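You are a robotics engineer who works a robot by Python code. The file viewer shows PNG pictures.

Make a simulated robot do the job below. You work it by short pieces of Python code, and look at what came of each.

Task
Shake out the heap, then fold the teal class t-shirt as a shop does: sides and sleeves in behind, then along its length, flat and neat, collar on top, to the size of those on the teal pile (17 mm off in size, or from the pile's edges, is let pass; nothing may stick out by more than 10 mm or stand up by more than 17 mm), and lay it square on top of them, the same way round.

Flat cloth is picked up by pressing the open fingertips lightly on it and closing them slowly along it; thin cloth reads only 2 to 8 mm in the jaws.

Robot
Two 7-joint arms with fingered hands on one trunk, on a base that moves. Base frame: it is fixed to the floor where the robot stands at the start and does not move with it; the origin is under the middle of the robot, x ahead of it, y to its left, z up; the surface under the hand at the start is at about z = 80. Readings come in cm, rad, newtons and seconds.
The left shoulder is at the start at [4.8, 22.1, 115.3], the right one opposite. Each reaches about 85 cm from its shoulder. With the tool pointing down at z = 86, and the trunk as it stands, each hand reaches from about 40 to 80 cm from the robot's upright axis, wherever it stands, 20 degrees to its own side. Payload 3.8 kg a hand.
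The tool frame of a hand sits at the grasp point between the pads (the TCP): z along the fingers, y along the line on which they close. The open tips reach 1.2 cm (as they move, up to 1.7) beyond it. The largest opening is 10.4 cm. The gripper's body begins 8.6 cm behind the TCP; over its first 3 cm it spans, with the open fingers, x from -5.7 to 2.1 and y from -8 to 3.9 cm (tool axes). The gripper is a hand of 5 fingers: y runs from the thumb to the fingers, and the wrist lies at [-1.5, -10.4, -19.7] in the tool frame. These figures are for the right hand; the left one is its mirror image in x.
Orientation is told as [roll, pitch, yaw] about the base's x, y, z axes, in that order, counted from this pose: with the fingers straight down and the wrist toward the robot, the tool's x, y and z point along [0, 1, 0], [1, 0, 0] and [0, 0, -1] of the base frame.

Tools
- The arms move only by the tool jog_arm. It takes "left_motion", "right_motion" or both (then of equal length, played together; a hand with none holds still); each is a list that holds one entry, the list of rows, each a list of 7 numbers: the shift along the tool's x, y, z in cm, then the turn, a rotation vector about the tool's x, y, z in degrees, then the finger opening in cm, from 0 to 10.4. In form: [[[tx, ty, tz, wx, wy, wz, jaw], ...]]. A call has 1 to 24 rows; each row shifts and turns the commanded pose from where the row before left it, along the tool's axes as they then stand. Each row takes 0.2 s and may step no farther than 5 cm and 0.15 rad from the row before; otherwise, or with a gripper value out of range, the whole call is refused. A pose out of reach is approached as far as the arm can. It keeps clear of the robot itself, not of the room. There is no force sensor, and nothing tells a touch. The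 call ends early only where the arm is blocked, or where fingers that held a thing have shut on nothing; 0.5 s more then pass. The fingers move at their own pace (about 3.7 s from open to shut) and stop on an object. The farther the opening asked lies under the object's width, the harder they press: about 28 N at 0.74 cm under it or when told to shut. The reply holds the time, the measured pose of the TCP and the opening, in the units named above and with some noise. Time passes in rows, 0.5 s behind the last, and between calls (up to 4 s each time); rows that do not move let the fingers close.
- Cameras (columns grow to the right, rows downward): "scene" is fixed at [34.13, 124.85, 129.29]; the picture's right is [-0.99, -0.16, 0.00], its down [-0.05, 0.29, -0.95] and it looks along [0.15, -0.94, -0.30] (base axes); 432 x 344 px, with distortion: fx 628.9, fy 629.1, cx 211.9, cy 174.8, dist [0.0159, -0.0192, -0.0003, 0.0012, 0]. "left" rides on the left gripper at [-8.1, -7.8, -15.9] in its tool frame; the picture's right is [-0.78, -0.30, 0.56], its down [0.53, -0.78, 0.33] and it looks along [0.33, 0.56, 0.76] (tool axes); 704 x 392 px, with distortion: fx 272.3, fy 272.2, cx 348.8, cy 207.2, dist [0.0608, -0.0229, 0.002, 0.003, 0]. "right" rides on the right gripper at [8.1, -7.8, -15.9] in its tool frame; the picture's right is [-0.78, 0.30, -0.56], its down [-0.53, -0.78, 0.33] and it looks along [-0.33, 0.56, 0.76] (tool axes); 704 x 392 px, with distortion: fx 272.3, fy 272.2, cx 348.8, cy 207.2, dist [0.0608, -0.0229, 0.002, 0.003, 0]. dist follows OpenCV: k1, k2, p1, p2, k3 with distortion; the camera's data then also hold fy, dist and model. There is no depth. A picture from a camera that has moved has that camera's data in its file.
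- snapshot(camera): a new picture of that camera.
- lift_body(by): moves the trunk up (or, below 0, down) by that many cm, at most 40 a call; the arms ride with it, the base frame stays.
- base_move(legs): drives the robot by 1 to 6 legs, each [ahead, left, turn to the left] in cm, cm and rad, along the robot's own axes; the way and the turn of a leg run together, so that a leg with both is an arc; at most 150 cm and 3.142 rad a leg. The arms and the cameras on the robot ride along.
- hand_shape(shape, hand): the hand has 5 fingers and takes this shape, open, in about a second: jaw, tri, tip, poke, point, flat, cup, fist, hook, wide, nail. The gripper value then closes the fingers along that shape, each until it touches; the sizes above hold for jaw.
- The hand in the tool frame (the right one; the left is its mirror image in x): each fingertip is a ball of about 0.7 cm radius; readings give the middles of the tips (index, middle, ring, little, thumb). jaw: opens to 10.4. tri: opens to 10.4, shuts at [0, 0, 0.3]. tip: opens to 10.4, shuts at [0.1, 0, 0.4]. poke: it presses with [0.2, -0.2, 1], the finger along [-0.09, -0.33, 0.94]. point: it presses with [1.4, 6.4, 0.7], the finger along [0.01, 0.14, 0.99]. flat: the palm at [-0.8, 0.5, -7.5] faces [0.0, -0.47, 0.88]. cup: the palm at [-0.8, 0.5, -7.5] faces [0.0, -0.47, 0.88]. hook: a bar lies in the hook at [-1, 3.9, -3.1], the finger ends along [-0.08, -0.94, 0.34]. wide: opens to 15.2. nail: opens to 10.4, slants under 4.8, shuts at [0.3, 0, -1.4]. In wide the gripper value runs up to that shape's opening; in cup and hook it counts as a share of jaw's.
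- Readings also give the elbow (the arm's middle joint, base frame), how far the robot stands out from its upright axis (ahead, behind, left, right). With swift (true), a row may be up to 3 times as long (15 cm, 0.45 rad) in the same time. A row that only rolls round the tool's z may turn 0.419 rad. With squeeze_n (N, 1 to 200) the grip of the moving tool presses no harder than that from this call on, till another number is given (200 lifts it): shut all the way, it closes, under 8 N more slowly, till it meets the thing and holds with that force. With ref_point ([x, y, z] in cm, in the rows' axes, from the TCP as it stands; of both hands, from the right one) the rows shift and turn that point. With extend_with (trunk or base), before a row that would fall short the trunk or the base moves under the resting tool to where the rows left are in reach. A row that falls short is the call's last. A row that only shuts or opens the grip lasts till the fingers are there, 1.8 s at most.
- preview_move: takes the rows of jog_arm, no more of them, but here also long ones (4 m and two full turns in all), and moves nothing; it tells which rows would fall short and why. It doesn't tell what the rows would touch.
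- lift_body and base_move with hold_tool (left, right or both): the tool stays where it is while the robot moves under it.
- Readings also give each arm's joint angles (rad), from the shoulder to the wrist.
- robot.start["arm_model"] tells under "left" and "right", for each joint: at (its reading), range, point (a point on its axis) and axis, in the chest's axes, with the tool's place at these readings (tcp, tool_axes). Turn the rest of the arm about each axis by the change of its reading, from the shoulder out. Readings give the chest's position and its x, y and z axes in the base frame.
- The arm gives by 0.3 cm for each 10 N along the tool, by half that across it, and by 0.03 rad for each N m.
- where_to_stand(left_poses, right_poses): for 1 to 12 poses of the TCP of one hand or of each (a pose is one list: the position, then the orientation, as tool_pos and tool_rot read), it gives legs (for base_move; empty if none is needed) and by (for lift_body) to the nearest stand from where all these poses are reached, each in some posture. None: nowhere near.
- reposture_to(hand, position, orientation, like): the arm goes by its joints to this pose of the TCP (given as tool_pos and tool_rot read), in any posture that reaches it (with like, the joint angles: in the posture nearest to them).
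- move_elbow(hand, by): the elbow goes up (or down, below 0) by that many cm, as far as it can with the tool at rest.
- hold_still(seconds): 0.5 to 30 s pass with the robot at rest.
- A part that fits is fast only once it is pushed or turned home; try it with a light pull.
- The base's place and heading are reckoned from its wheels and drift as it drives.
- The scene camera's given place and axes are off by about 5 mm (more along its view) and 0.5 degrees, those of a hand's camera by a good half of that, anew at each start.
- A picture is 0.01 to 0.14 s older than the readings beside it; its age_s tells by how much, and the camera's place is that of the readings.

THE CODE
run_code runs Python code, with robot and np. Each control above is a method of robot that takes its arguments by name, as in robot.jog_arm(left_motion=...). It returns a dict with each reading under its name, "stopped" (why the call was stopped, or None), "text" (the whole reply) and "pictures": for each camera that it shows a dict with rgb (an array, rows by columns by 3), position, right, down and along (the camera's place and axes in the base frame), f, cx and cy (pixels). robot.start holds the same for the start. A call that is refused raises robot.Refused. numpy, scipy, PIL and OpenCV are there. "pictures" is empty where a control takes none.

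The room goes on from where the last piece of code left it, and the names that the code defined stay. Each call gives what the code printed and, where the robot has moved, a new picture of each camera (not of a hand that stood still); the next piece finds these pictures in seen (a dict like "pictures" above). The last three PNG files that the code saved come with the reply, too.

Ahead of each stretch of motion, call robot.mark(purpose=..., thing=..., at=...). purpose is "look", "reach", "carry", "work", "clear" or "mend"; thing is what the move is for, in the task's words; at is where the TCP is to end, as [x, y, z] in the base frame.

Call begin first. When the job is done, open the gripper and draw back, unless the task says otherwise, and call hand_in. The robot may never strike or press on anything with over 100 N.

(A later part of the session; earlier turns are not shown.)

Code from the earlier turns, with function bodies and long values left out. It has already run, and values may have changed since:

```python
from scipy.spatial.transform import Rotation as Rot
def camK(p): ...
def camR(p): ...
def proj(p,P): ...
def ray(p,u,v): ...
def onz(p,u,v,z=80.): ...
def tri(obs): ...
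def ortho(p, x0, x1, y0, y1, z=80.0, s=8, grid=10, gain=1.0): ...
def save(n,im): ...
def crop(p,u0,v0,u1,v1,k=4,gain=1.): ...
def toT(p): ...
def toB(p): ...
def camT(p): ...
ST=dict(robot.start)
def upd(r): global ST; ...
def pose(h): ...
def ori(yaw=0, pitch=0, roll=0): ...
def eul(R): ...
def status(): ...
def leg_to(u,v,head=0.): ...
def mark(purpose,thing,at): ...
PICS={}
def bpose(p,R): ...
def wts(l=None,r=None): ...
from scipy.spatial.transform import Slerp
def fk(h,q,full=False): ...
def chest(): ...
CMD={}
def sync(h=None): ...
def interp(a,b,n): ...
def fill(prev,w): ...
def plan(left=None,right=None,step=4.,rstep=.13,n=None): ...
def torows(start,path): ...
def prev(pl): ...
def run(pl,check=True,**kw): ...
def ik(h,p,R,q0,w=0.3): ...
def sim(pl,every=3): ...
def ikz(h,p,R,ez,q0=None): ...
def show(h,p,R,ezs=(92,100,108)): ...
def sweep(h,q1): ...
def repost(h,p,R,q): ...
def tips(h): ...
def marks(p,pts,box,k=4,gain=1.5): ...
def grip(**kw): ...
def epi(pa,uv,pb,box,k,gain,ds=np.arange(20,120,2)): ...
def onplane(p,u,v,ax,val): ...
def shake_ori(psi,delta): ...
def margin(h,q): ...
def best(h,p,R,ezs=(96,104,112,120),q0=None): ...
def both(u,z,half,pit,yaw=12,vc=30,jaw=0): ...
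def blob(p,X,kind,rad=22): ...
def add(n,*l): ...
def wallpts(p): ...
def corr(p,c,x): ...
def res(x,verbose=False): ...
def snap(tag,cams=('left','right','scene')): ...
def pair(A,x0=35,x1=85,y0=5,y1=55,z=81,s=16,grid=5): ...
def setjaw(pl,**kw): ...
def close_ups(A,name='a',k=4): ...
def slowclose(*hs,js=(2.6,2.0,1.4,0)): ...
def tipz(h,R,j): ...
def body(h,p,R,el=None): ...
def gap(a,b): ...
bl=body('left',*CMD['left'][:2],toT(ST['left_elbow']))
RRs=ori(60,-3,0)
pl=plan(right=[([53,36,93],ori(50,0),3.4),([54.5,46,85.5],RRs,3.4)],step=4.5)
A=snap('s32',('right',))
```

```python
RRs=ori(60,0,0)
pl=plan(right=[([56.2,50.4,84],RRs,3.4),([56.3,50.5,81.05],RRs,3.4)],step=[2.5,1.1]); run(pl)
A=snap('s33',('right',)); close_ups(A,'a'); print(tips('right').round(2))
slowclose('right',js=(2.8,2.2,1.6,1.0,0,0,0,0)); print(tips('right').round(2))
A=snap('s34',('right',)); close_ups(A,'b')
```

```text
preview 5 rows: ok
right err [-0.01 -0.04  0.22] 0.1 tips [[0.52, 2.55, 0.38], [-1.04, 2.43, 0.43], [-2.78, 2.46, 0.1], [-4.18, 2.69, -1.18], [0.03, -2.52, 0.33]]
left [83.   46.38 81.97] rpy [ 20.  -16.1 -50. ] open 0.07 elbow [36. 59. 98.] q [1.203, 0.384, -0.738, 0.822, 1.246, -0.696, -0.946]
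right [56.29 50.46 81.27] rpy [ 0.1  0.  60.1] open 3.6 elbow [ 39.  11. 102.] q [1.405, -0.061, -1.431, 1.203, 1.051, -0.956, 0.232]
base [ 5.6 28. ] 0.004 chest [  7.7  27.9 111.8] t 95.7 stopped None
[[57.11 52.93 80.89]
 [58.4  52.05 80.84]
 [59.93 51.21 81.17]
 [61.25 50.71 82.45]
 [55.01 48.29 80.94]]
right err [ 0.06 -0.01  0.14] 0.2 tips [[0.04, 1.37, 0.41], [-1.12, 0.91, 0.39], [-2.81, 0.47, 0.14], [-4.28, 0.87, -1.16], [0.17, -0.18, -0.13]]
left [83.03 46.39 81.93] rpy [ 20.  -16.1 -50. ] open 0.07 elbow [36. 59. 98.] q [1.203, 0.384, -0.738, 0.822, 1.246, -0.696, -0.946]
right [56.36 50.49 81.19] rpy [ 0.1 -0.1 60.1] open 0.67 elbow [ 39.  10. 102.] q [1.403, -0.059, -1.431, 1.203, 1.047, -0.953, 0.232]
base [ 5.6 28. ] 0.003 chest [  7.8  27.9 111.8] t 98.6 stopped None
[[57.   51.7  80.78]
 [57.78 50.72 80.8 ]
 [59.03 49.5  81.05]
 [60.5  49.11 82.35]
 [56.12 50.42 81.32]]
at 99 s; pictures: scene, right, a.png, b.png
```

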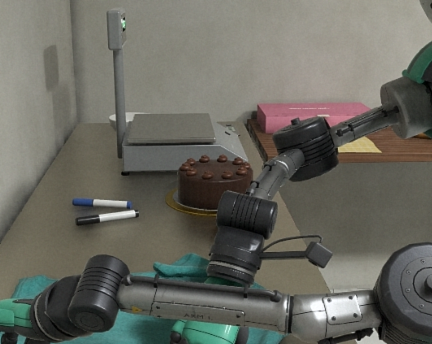

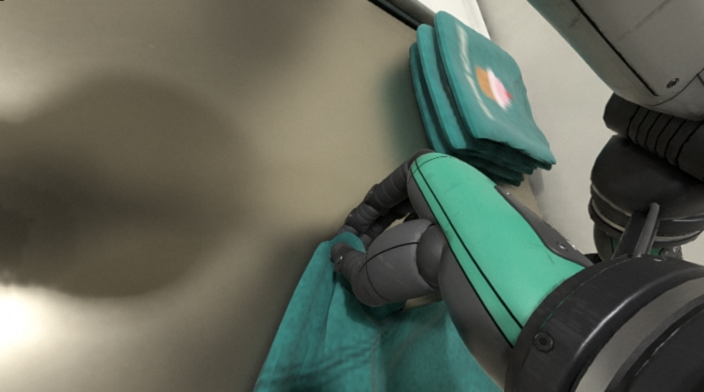

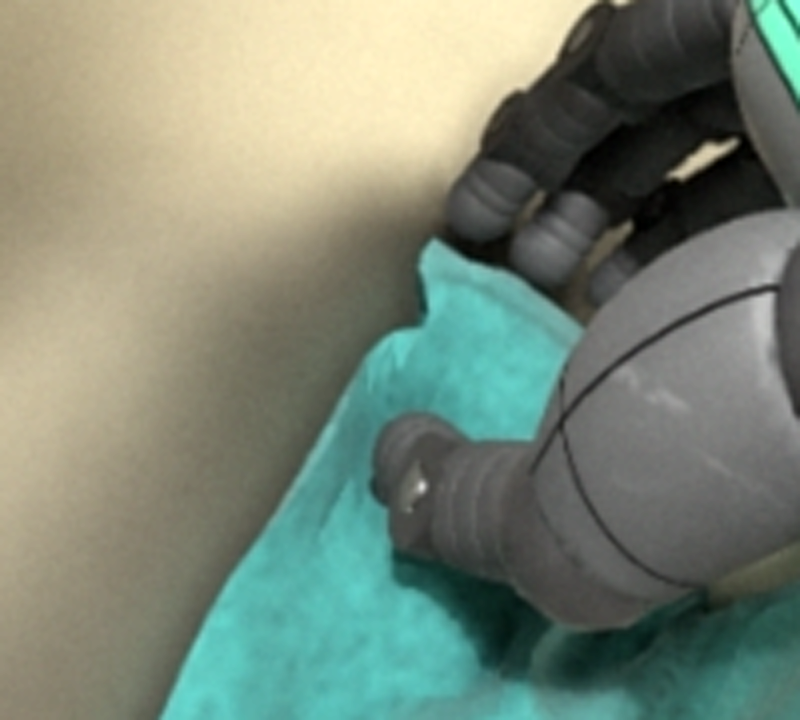

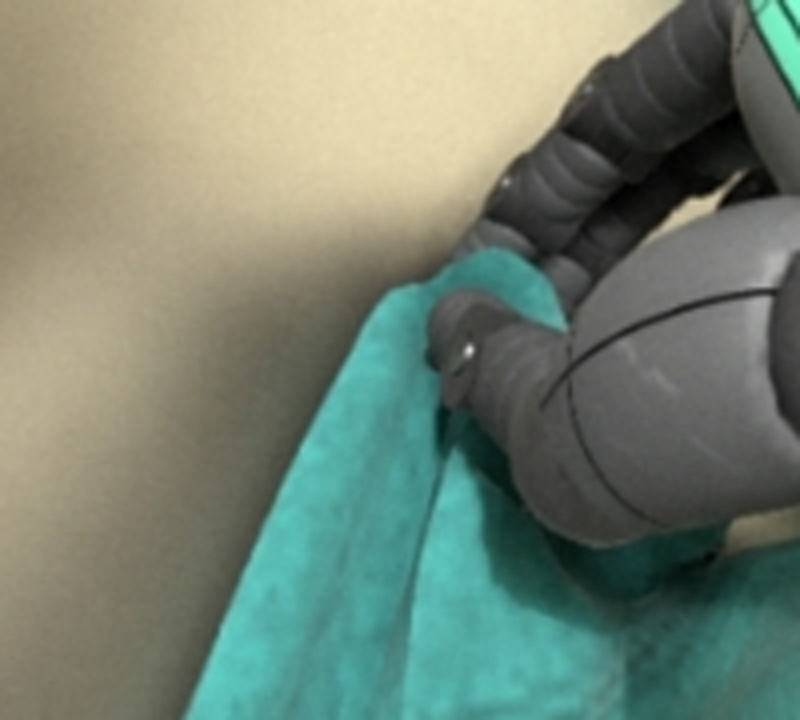

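```python
def arc(h,p1,H,N,R1=None,jaw=0):
    p0,R0_,_=CMD[h];R1=R0_ if R1 is None else R1;sl=Slerp([0,1],Rot.from_matrix([R0_,R1]));out=[]
    for i in range(1,N+1):
        t=i/N; s_=.6*t+.4*(1-np.cos(np.pi*t))/2
        p=p0+(np.array(p1)-p0)*s_; p[2]+=H*np.sin(np.pi*t); out.append((p,sl(s_).as_matrix(),jaw))
    return out
def gaps(pl):
    q={h:np.array(ST[h+'_joint angles']) for h in('left','right')};g=[]
    for i in range(len(next(iter(pl.values())))):
        B={}
        for h in q:
            p,R,_=pl[h][i] if h in pl else CMD[h]
            q[h],e,pts=ik(h,p,R,q[h],.1);B[h]=body(h,p,R,pts[3])
        g.append(round(gap(B['left'],B['right']),1))
    print('gaps',g)
pl={'left':arc('left',[83.3,33.4,82.8],4.8,14),'right':arc('right',[57,27.2,83],7.5,14)}
gaps(pl)
mark('work','side and sleeve',[57,27.2,83])
if prev(pl):
    run(pl,check=False)
    A=snap('s35')
    save('a',pair(A,40,90,10,60,z=81))
    save('b',crop(A['scene'],0,200,340,344,4,1.6))
```

```text
gaps [2.1, 1.7, 1.4, 0.9, 0.6, 0.5, 0.5, 0.7, 1.1, 1.5, 2.0, 2.5, 3.0, 3.5]
preview 14 rows: ok
left err [0.05 0.   0.06] 0.3 tips [[-0.94, 1.09, 0.51], [1.14, 0.59, 0.3], [2.66, 0.3, 0.1], [4.21, 0.52, -1.18], [-0.22, 0.44, -0.2]]
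right err [ 0.07 -0.04 -0.09] 0.2 tips [[1.21, 1.23, 0.54], [-1.16, 0.72, 0.28], [-2.83, 0.33, 0.13], [-4.35, 0.47, -1.25], [0.46, 0.25, -0.1]]
left [83.35 33.4  82.86] rpy [ 19.9 -16.2 -50.1] open 0.07 elbow [38. 53. 99.] q [1.267, 0.164, -0.841, 0.766, 0.986, -0.637, -0.641]
right [57.07 27.16 82.91] rpy [ 0.1 -0.1 60.1] open 0.07 elbow [ 35. -10. 102.] q [1.344, 0.668, -1.321, 1.777, 1.248, -0.974, 0.016]
base [ 5.6 28. ] 0.004 chest [  7.8  27.9 111.8] t 102.0 stopped None
at 102 s; pictures: scene, right, left, a.png, b.png
```

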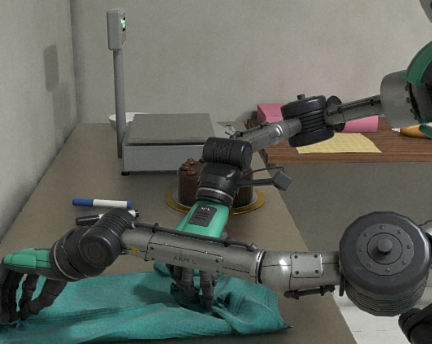

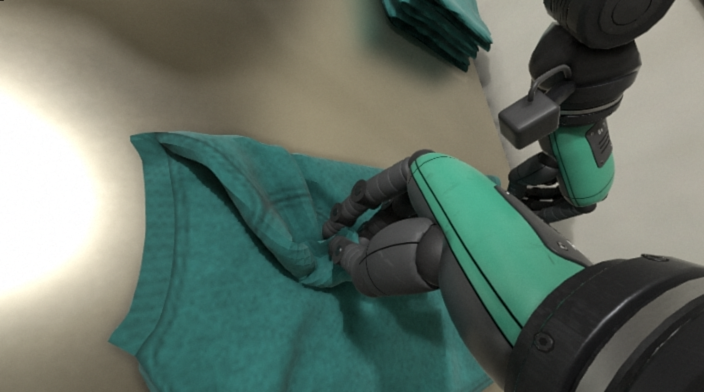

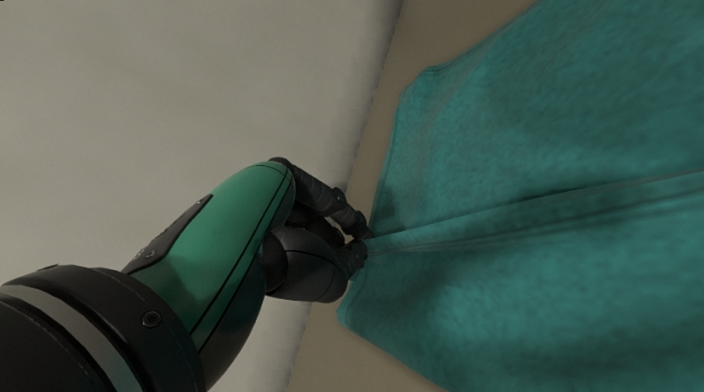

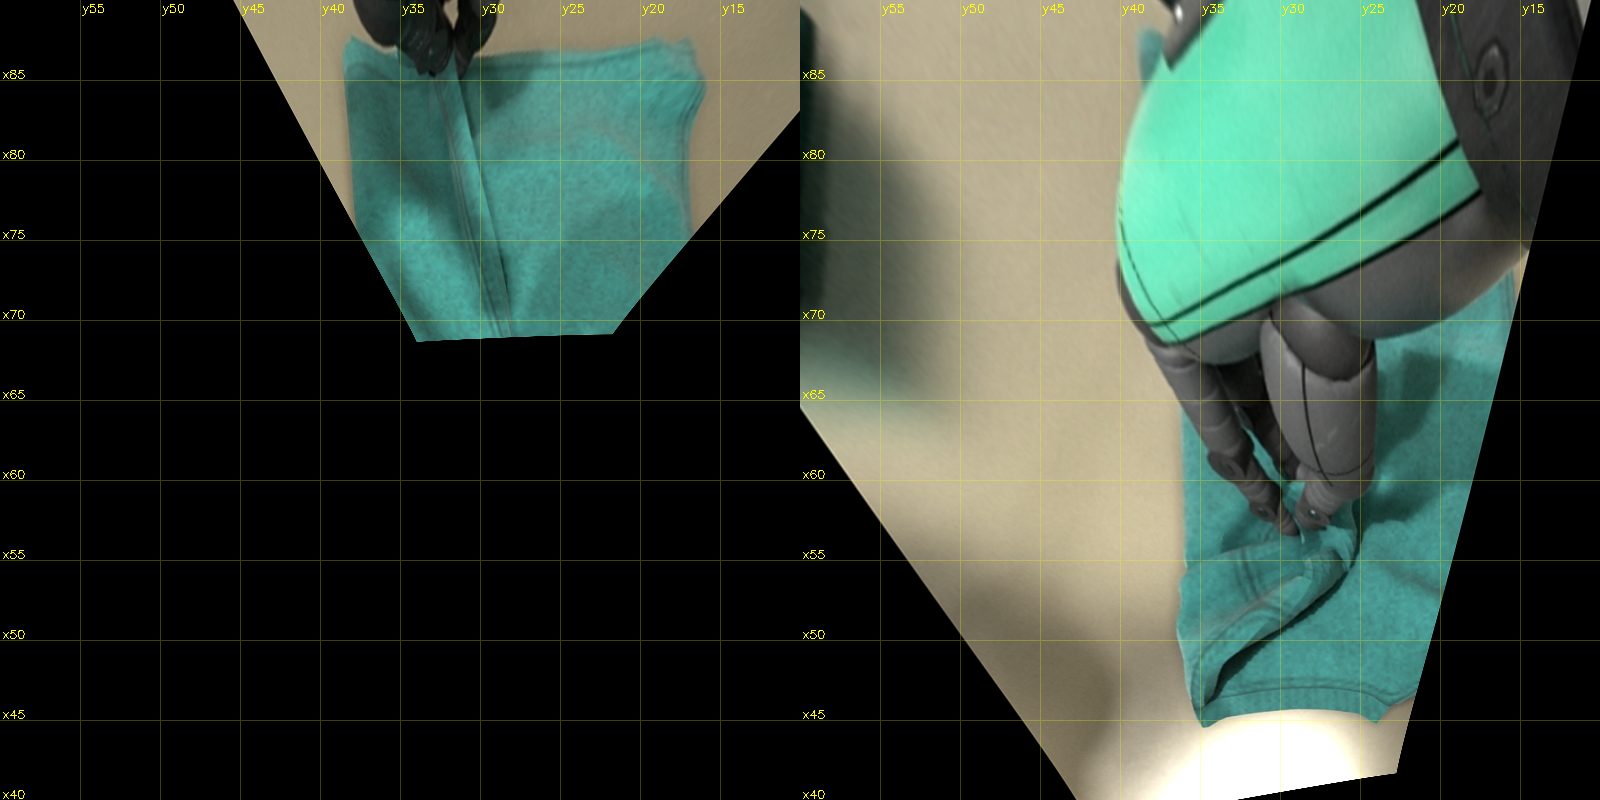

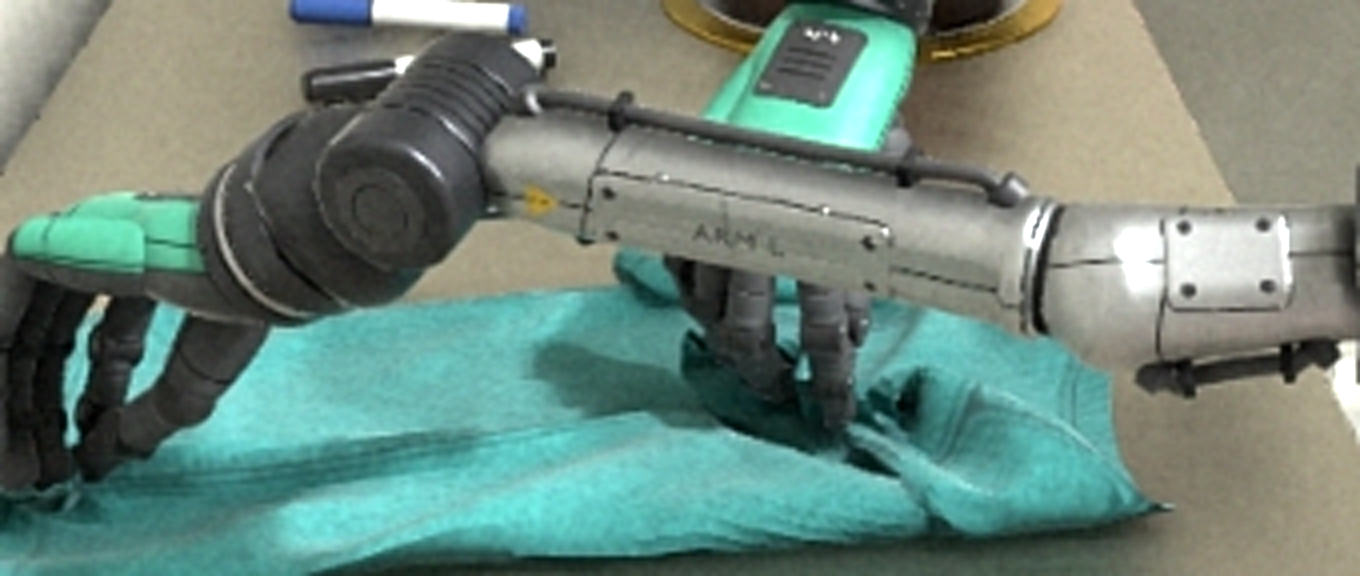

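```python
def circ(u,vh,rho,th,z0=81.3): 
    th=np.radians(th); return [u,vh+rho*np.cos(th),z0+rho*np.sin(th)]
def mk(pit,til):
    RRa=ori(62,pit,til)
    L=[([83.2,36,86.5],None,0),([83.1,41.5,86.8],None,0)]
    Rr_=[([56.8,31,90.5],RRa,0),([56.4,41,92.7],RRa,0)]
    return plan(left=L,right=Rr_,step=2.0)
for pit,til in [(0,0),(-20,0),(-20,-15),(-30,-10)]:
    pl=mk(pit,til); print(pit,til,end=' '); gaps(pl)
save('a',crop(A['right'],100,100,420,392,4,1.6))
```

```text
0 0 gaps [3.2, 2.9, 2.7, 2.6, 2.3, 1.8, 1.4, 1.1, 0.9, 0.8, 0.8]
-20 0 gaps [3.7, 4.0, 4.0, 3.8, 3.6, 3.0, 2.5, 2.0, 1.7, 1.4, 1.3]
-20 -15 gaps [3.8, 4.2, 4.1, 3.9, 3.9, 3.5, 3.0, 2.7, 2.5, 2.4, 2.4]
-30 -10 gaps [4.0, 4.5, 4.5, 4.4, 4.5, 4.0, 3.5, 3.1, 2.8, 2.6, 2.5]
at 102 s; pictures: a.png
```

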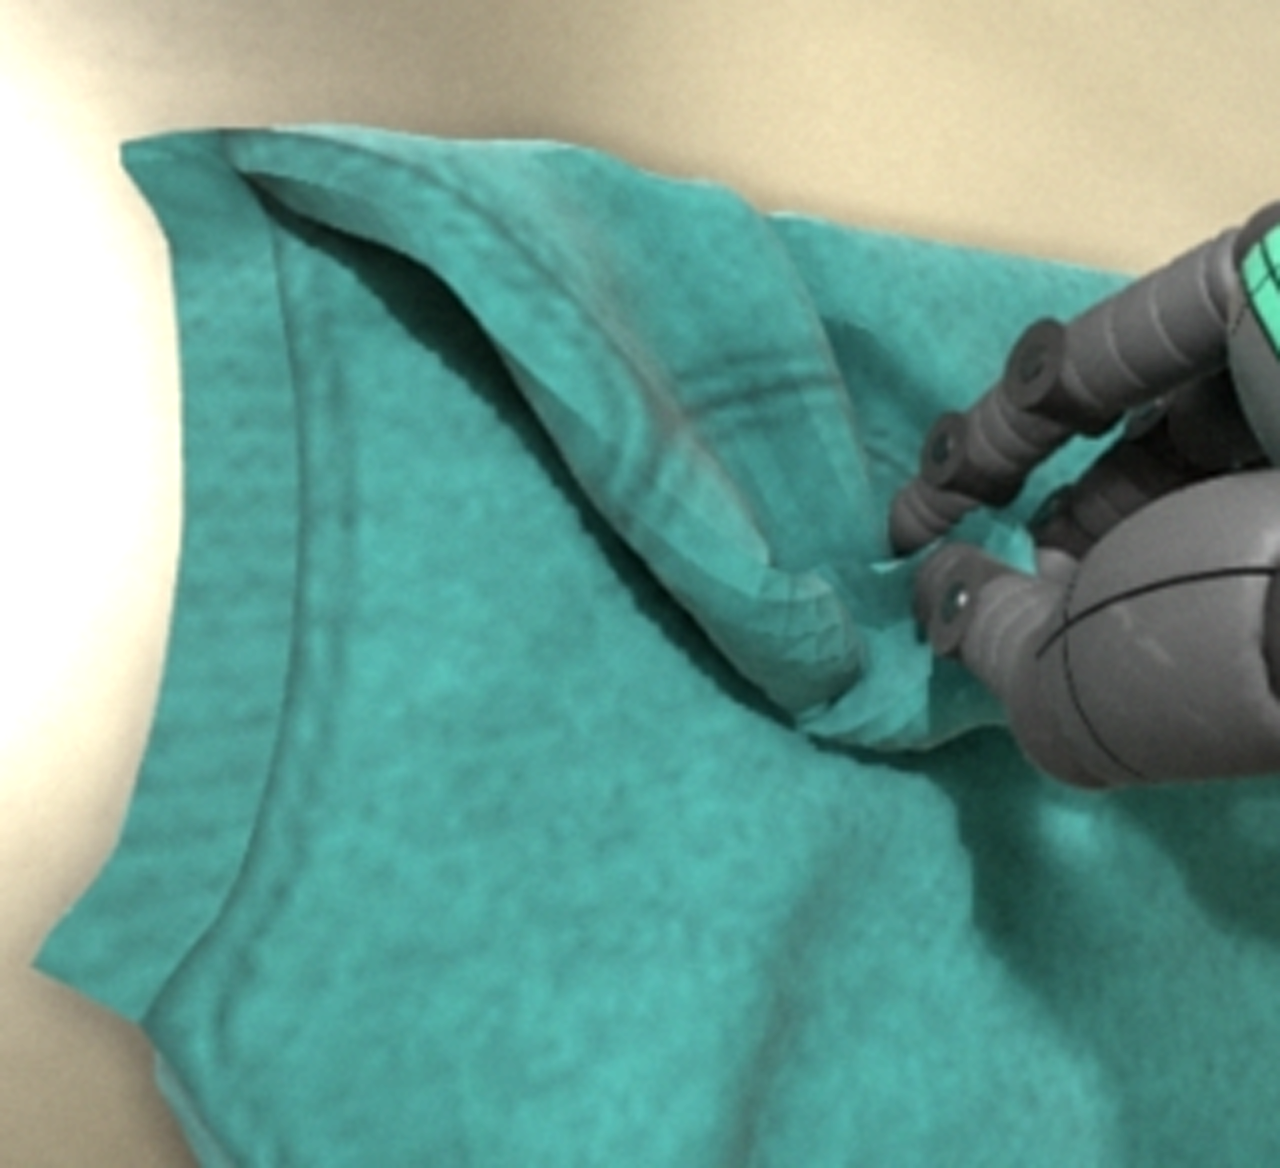

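```python
mark('mend','side and sleeve',[56.4,41,92.7])
pl=mk(-28,-10)
if prev(pl):
    run(pl,check=False)
    A=snap('s36')
    save('a',crop(A['scene'],0,200,340,344,4,1.6))
    save('b',pair(A,40,90,10,60,z=80.6))
```

```text
preview 11 rows: ok
left err [ 0.08 -0.01  0.  ] 0.3 tips [[-0.94, 1.09, 0.51], [1.14, 0.59, 0.3], [2.66, 0.3, 0.1], [4.21, 0.52, -1.18], [-0.22, 0.44, -0.2]]
right err [ 0.12 -0.04 -0.02] 0.3 tips [[0.4, 1.44, 0.68], [-1.07, 0.57, 0.37], [-2.76, 0.17, 0.1], [-4.34, 0.42, -1.17], [0.28, 0.23, -0.11]]
left [83.18 41.49 86.8 ] rpy [ 19.9 -16.2 -50.1] open 0.07 elbow [ 37.  58. 100.] q [1.269, 0.354, -0.794, 0.916, 1.115, -0.749, -0.721]
right [56.52 40.96 92.68] rpy [ -9.9 -28.   61.7] open 0.0 elbow [36. -5. 98.] q [1.234, 0.475, -1.215, 1.941, 0.623, -0.78, 0.415]
base [ 5.6 28. ] 0.003 chest [  7.8  27.9 111.8] t 104.6 stopped None
at 105 s; pictures: scene, right, left, a.png, b.png
```

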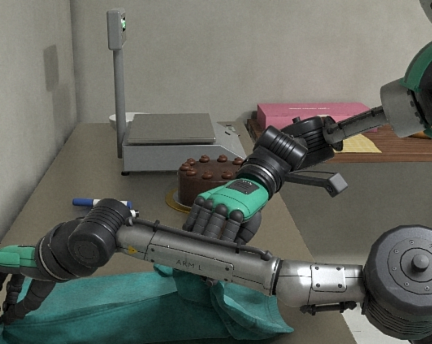

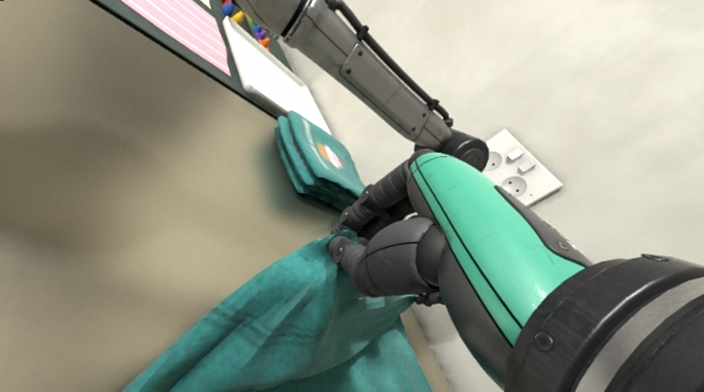

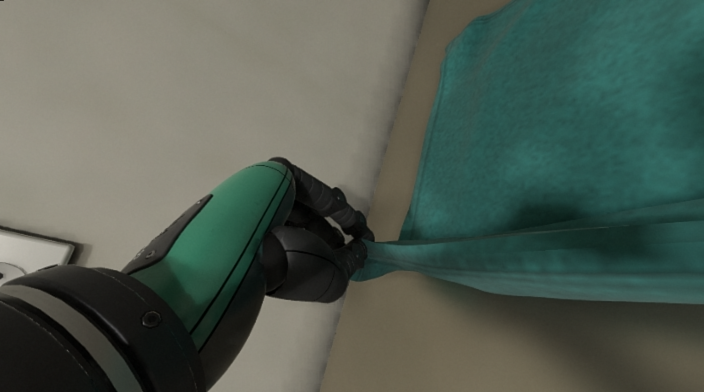

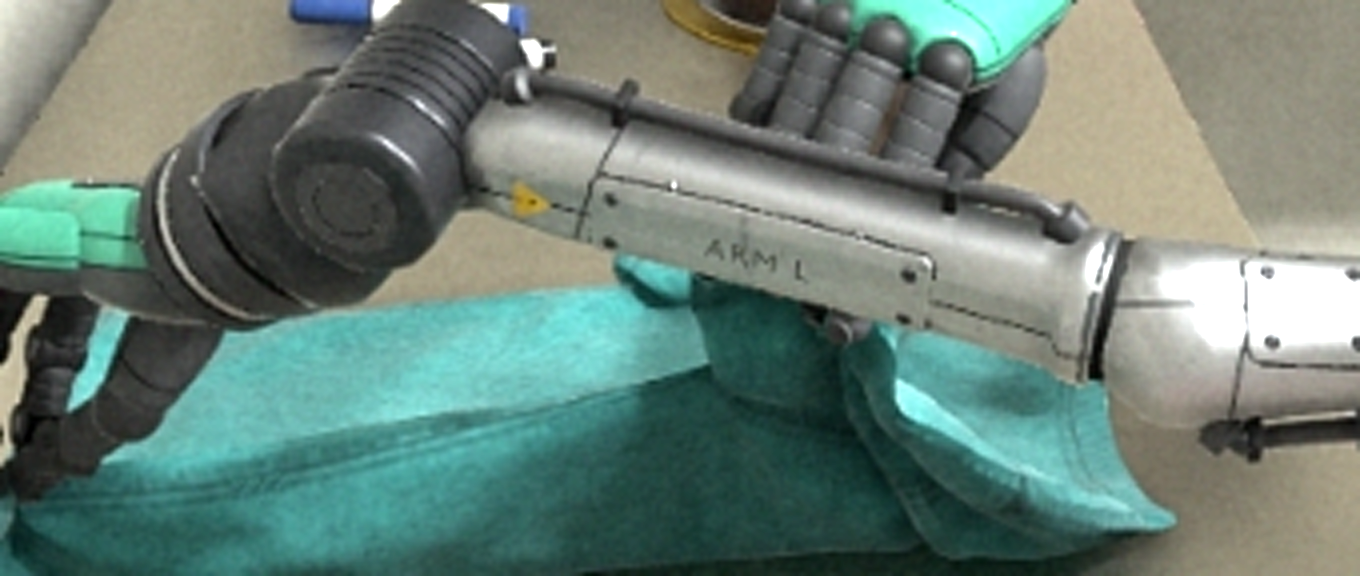

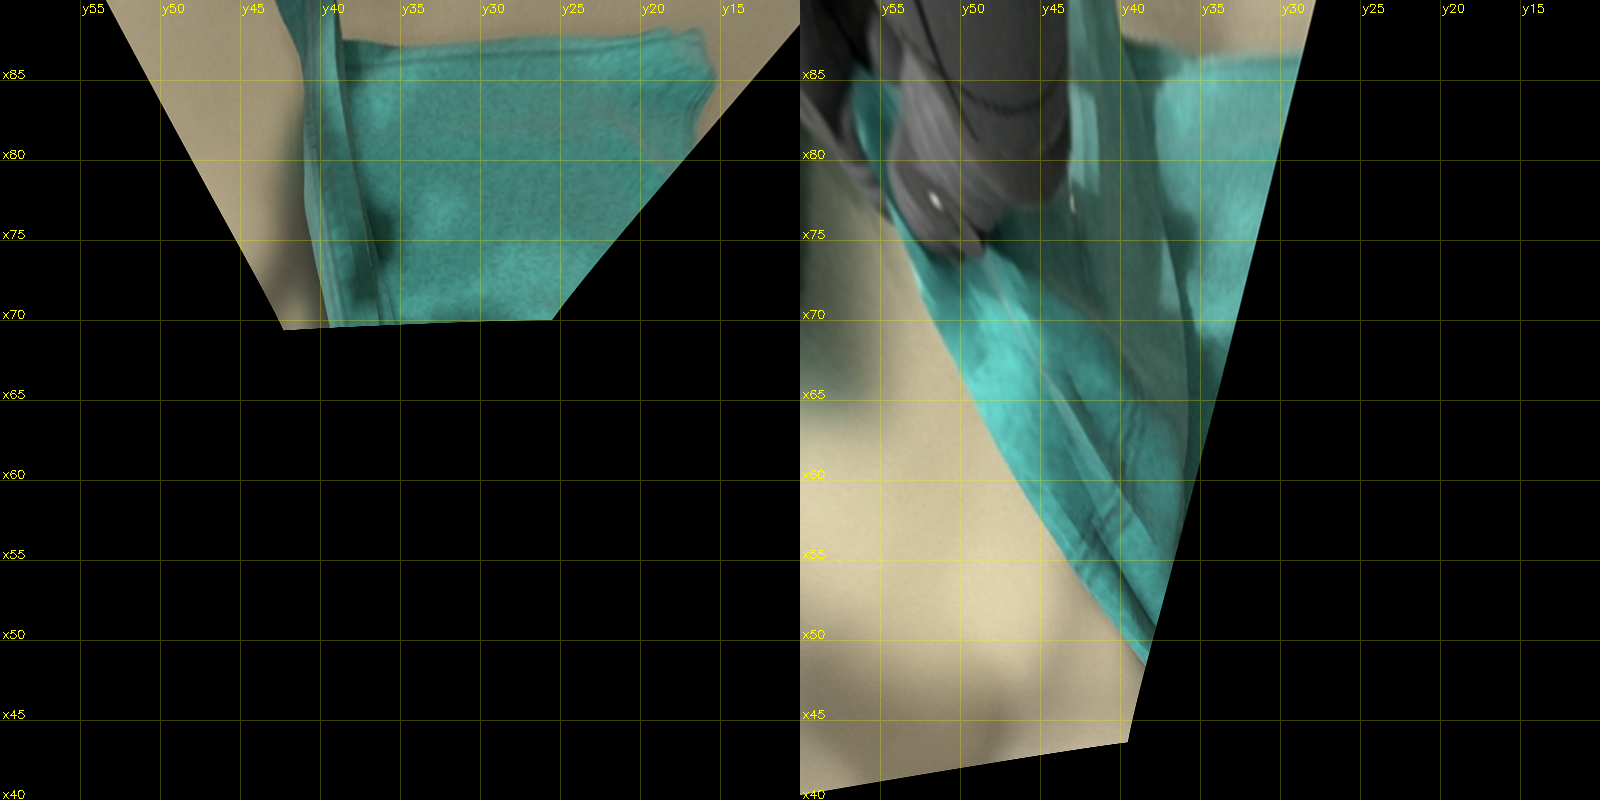

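```python
save('a',np.vstack([np.rot90(ortho(PICS[t]['scene'],40,88,26,46,z=80.6,s=26,grid=2,gain=1.7),1) for t in('s35','s36')]))
save('b',crop(A['right'],100,180,460,392,4,1.5))
```

```text
at 105 s; pictures: a.png, b.png
```

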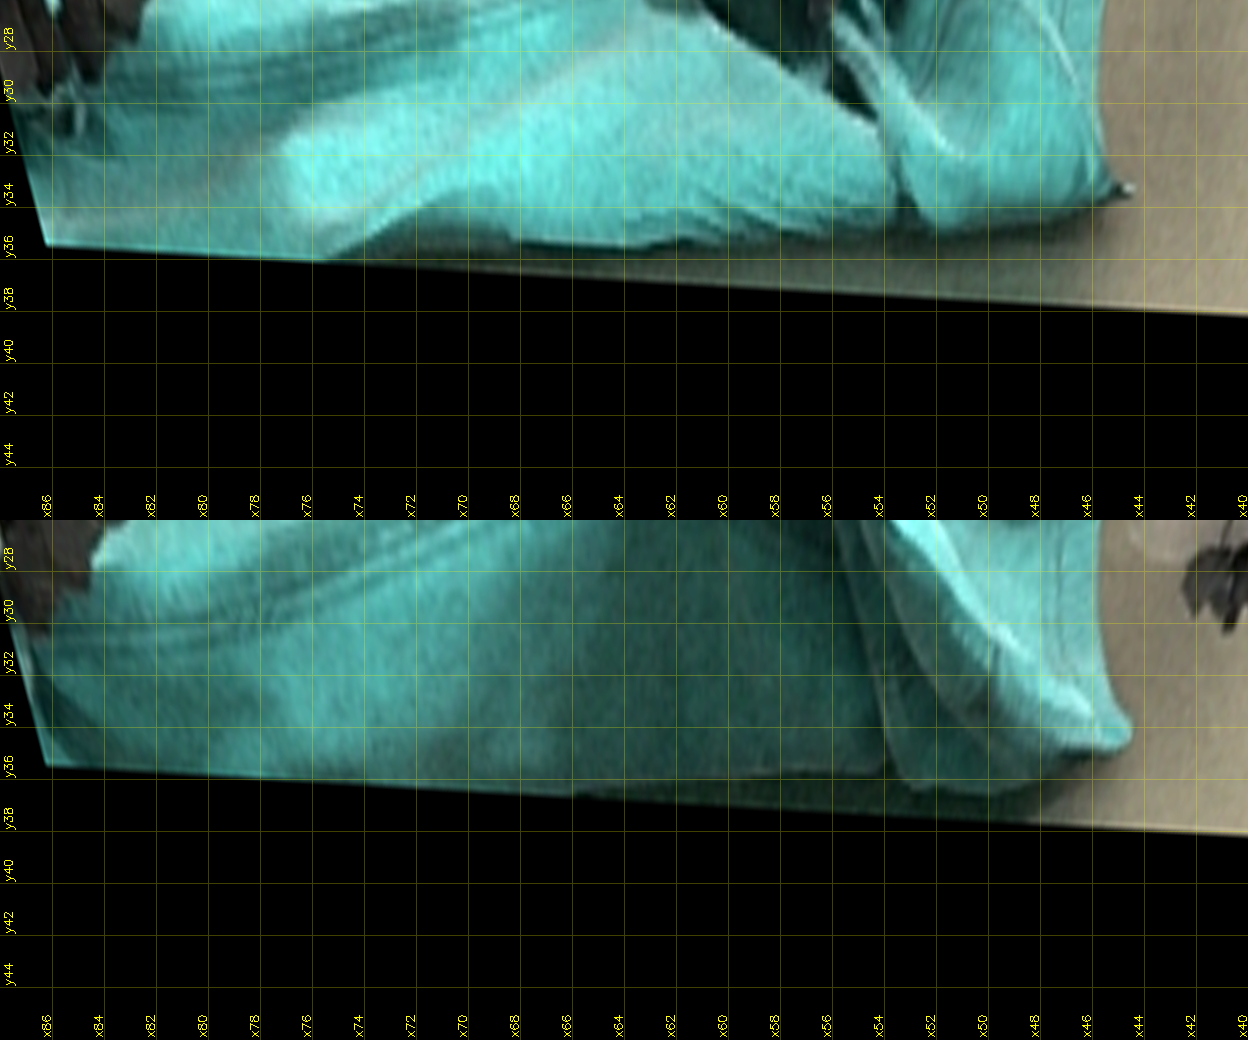

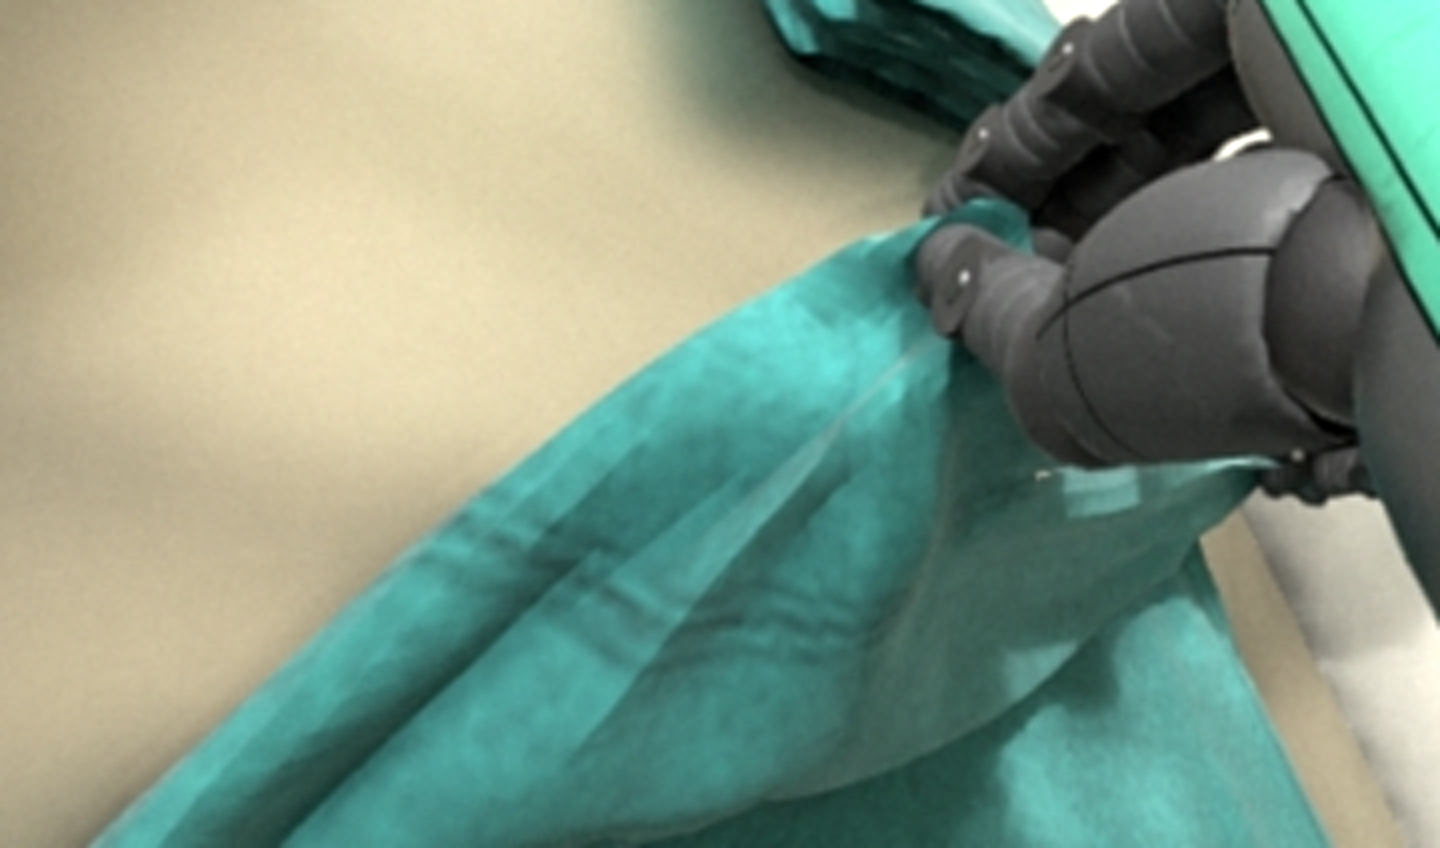

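```python
RRa=CMD['right'][1];RLa=CMD['left'][1]
def cp(u,vh,rho,th,z0=80.7):
    th=np.radians(th); return np.array([u,vh+rho*np.cos(th),z0+rho*np.sin(th)])
pl={'left':[],'right':[]}
for th,ur,rr,rl in [(68,55.9,11.4,6.4),(56,55.5,11.2,6.3),(44,55.3,11.2,6.4),(34,55.2,11.2,6.6),(30,55.2,11.2,6.7)]:
    pl['right'].append((cp(ur,38.3,rr,th),RRa,0)); pl['left'].append((cp(83.1,39.3,rl,max(th-5,30)),RLa,0))
gaps(pl)
if prev(pl):
    run(pl,check=False)
    A=snap('s37')
    save('a',crop(A['scene'],0,200,340,344,4,1.6))
    save('b',pair(A,40,90,10,60,z=80.6))
```

```text
gaps [2.8, 3.3, 3.7, 4.1, 4.2]
preview 5 rows: ok
left err [ 0.01 -0.    0.05] 0.2 tips [[-0.94, 1.09, 0.51], [1.14, 0.59, 0.3], [2.66, 0.3, 0.1], [4.21, 0.52, -1.18], [-0.22, 0.44, -0.2]]
right err [ 0.07 -0.03 -0.1 ] 0.3 tips [[0.71, 1.51, 0.58], [-0.94, 0.55, 0.24], [-2.76, 0.17, 0.1], [-4.34, 0.42, -1.17], [0.51, 0.21, -0.02]]
left [83.11 45.1  84.1 ] rpy [ 20.  -16.2 -50. ] open 0.07 elbow [37. 59. 99.] q [1.225, 0.386, -0.752, 0.871, 1.197, -0.724, -0.862]
right [55.27 47.97 86.2 ] rpy [ -9.9 -28.   61.7] open 0.0 elbow [35.  1. 94.] q [1.108, 0.251, -1.283, 1.752, 0.374, -0.74, 0.478]
base [ 5.6 28. ] 0.003 chest [  7.8  27.9 111.8] t 106.2 stopped None
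at 106 s; pictures: scene, right, left, a.png, b.png
```

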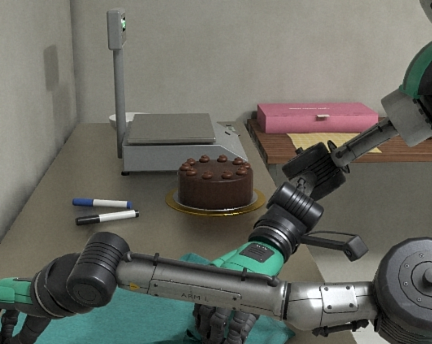

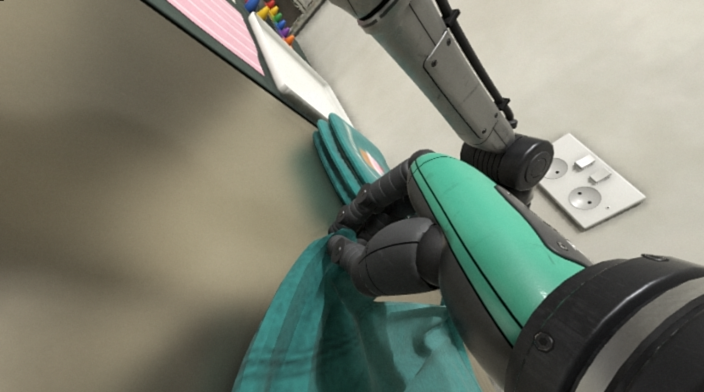

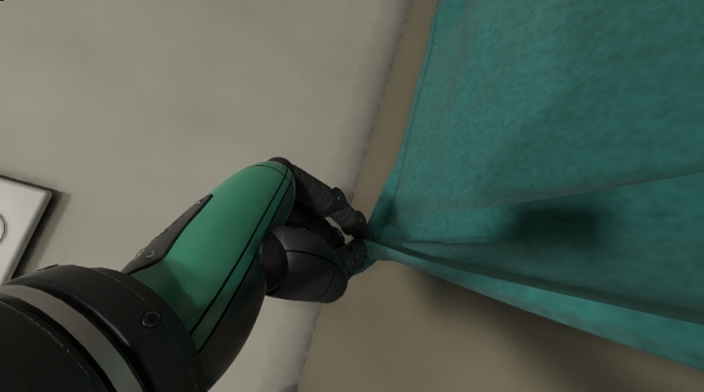

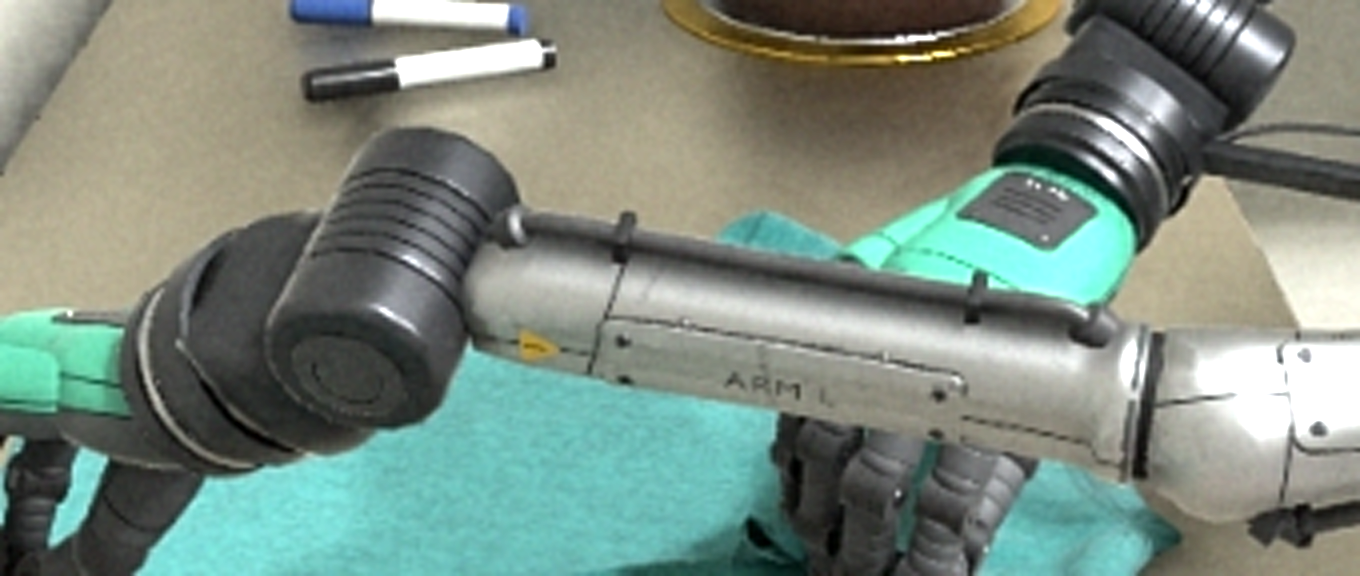

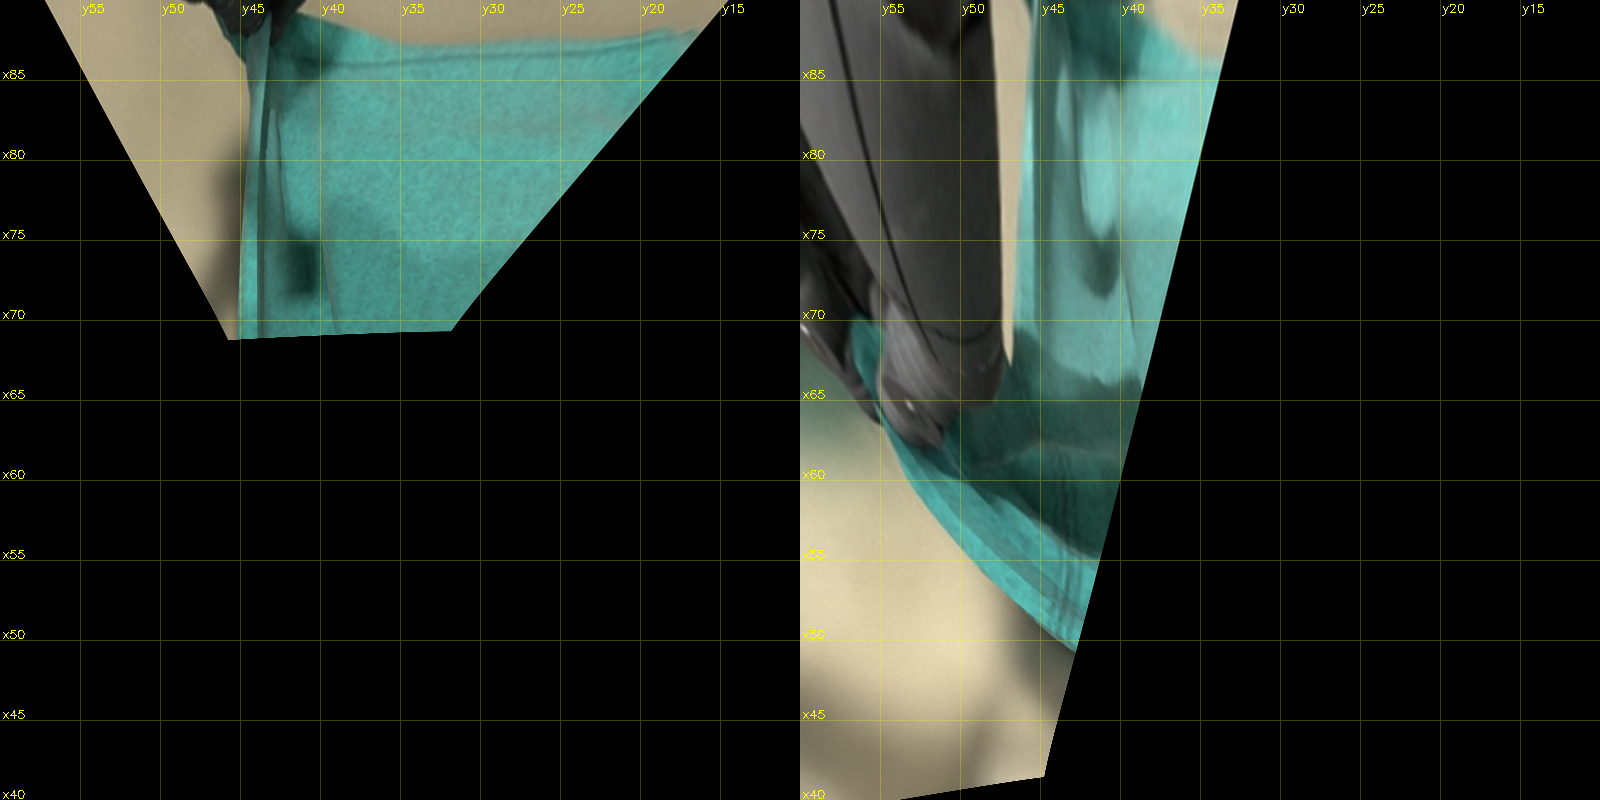

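```python
mark('work','side and sleeve',[55.6,29.3,83])
pl={'left':[],'right':[]}
for th,ur,rr,rl in [(42,55.2,11.0,6.5),(56,55.2,10.8,6.3),(70,55.2,10.5,6.1),(84,55.2,10.2,5.9),(98,55.2,10.0,5.7),(112,55.2,9.8,5.5),(126,55.3,9.6,5.3),(138,55.3,9.4,5.1)]:
    pl['right'].append((cp(ur,38.4,rr,th),RRa,0)); pl['left'].append((cp(83.2,39.3,rl,th-2),RLa,0))
gaps(pl)
if prev(pl):
    run(pl,check=False)
    A=snap('s38')
    save('a',crop(A['scene'],0,200,340,344,4,1.6))
    save('b',pair(A,40,90,10,60,z=81))
    save('c',crop(A['right'],60,120,460,392,3,1.5))
```

```text
gaps [4.1, 3.8, 3.6, 3.7, 3.9, 4.4, 4.8, 5.3]
preview 8 rows: ok
left err [-0.   -0.06  0.05] 0.3 tips [[-0.94, 1.09, 0.51], [1.14, 0.59, 0.3], [2.66, 0.3, 0.1], [4.21, 0.52, -1.18], [-0.22, 0.44, -0.2]]
right err [ 0.11 -0.08 -0.07] 0.3 tips [[0.71, 1.51, 0.58], [-0.94, 0.55, 0.24], [-2.76, 0.17, 0.1], [-4.34, 0.42, -1.17], [0.51, 0.21, -0.02]]
left [83.2  35.57 84.29] rpy [ 19.9 -16.2 -50.1] open 0.07 elbow [38. 54. 99.] q [1.262, 0.227, -0.827, 0.838, 1.009, -0.679, -0.644]
right [55.41 31.33 86.92] rpy [ -9.9 -28.1  61.7] open 0.0 elbow [ 30. -13.  99.] q [1.108, 0.812, -1.243, 2.079, 0.66, -0.548, 0.339]
base [ 5.6 28. ] 0.004 chest [  7.8  27.9 111.8] t 108.7 stopped None
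at 109 s; pictures: scene, right, left, a.png, b.png, c.png
```

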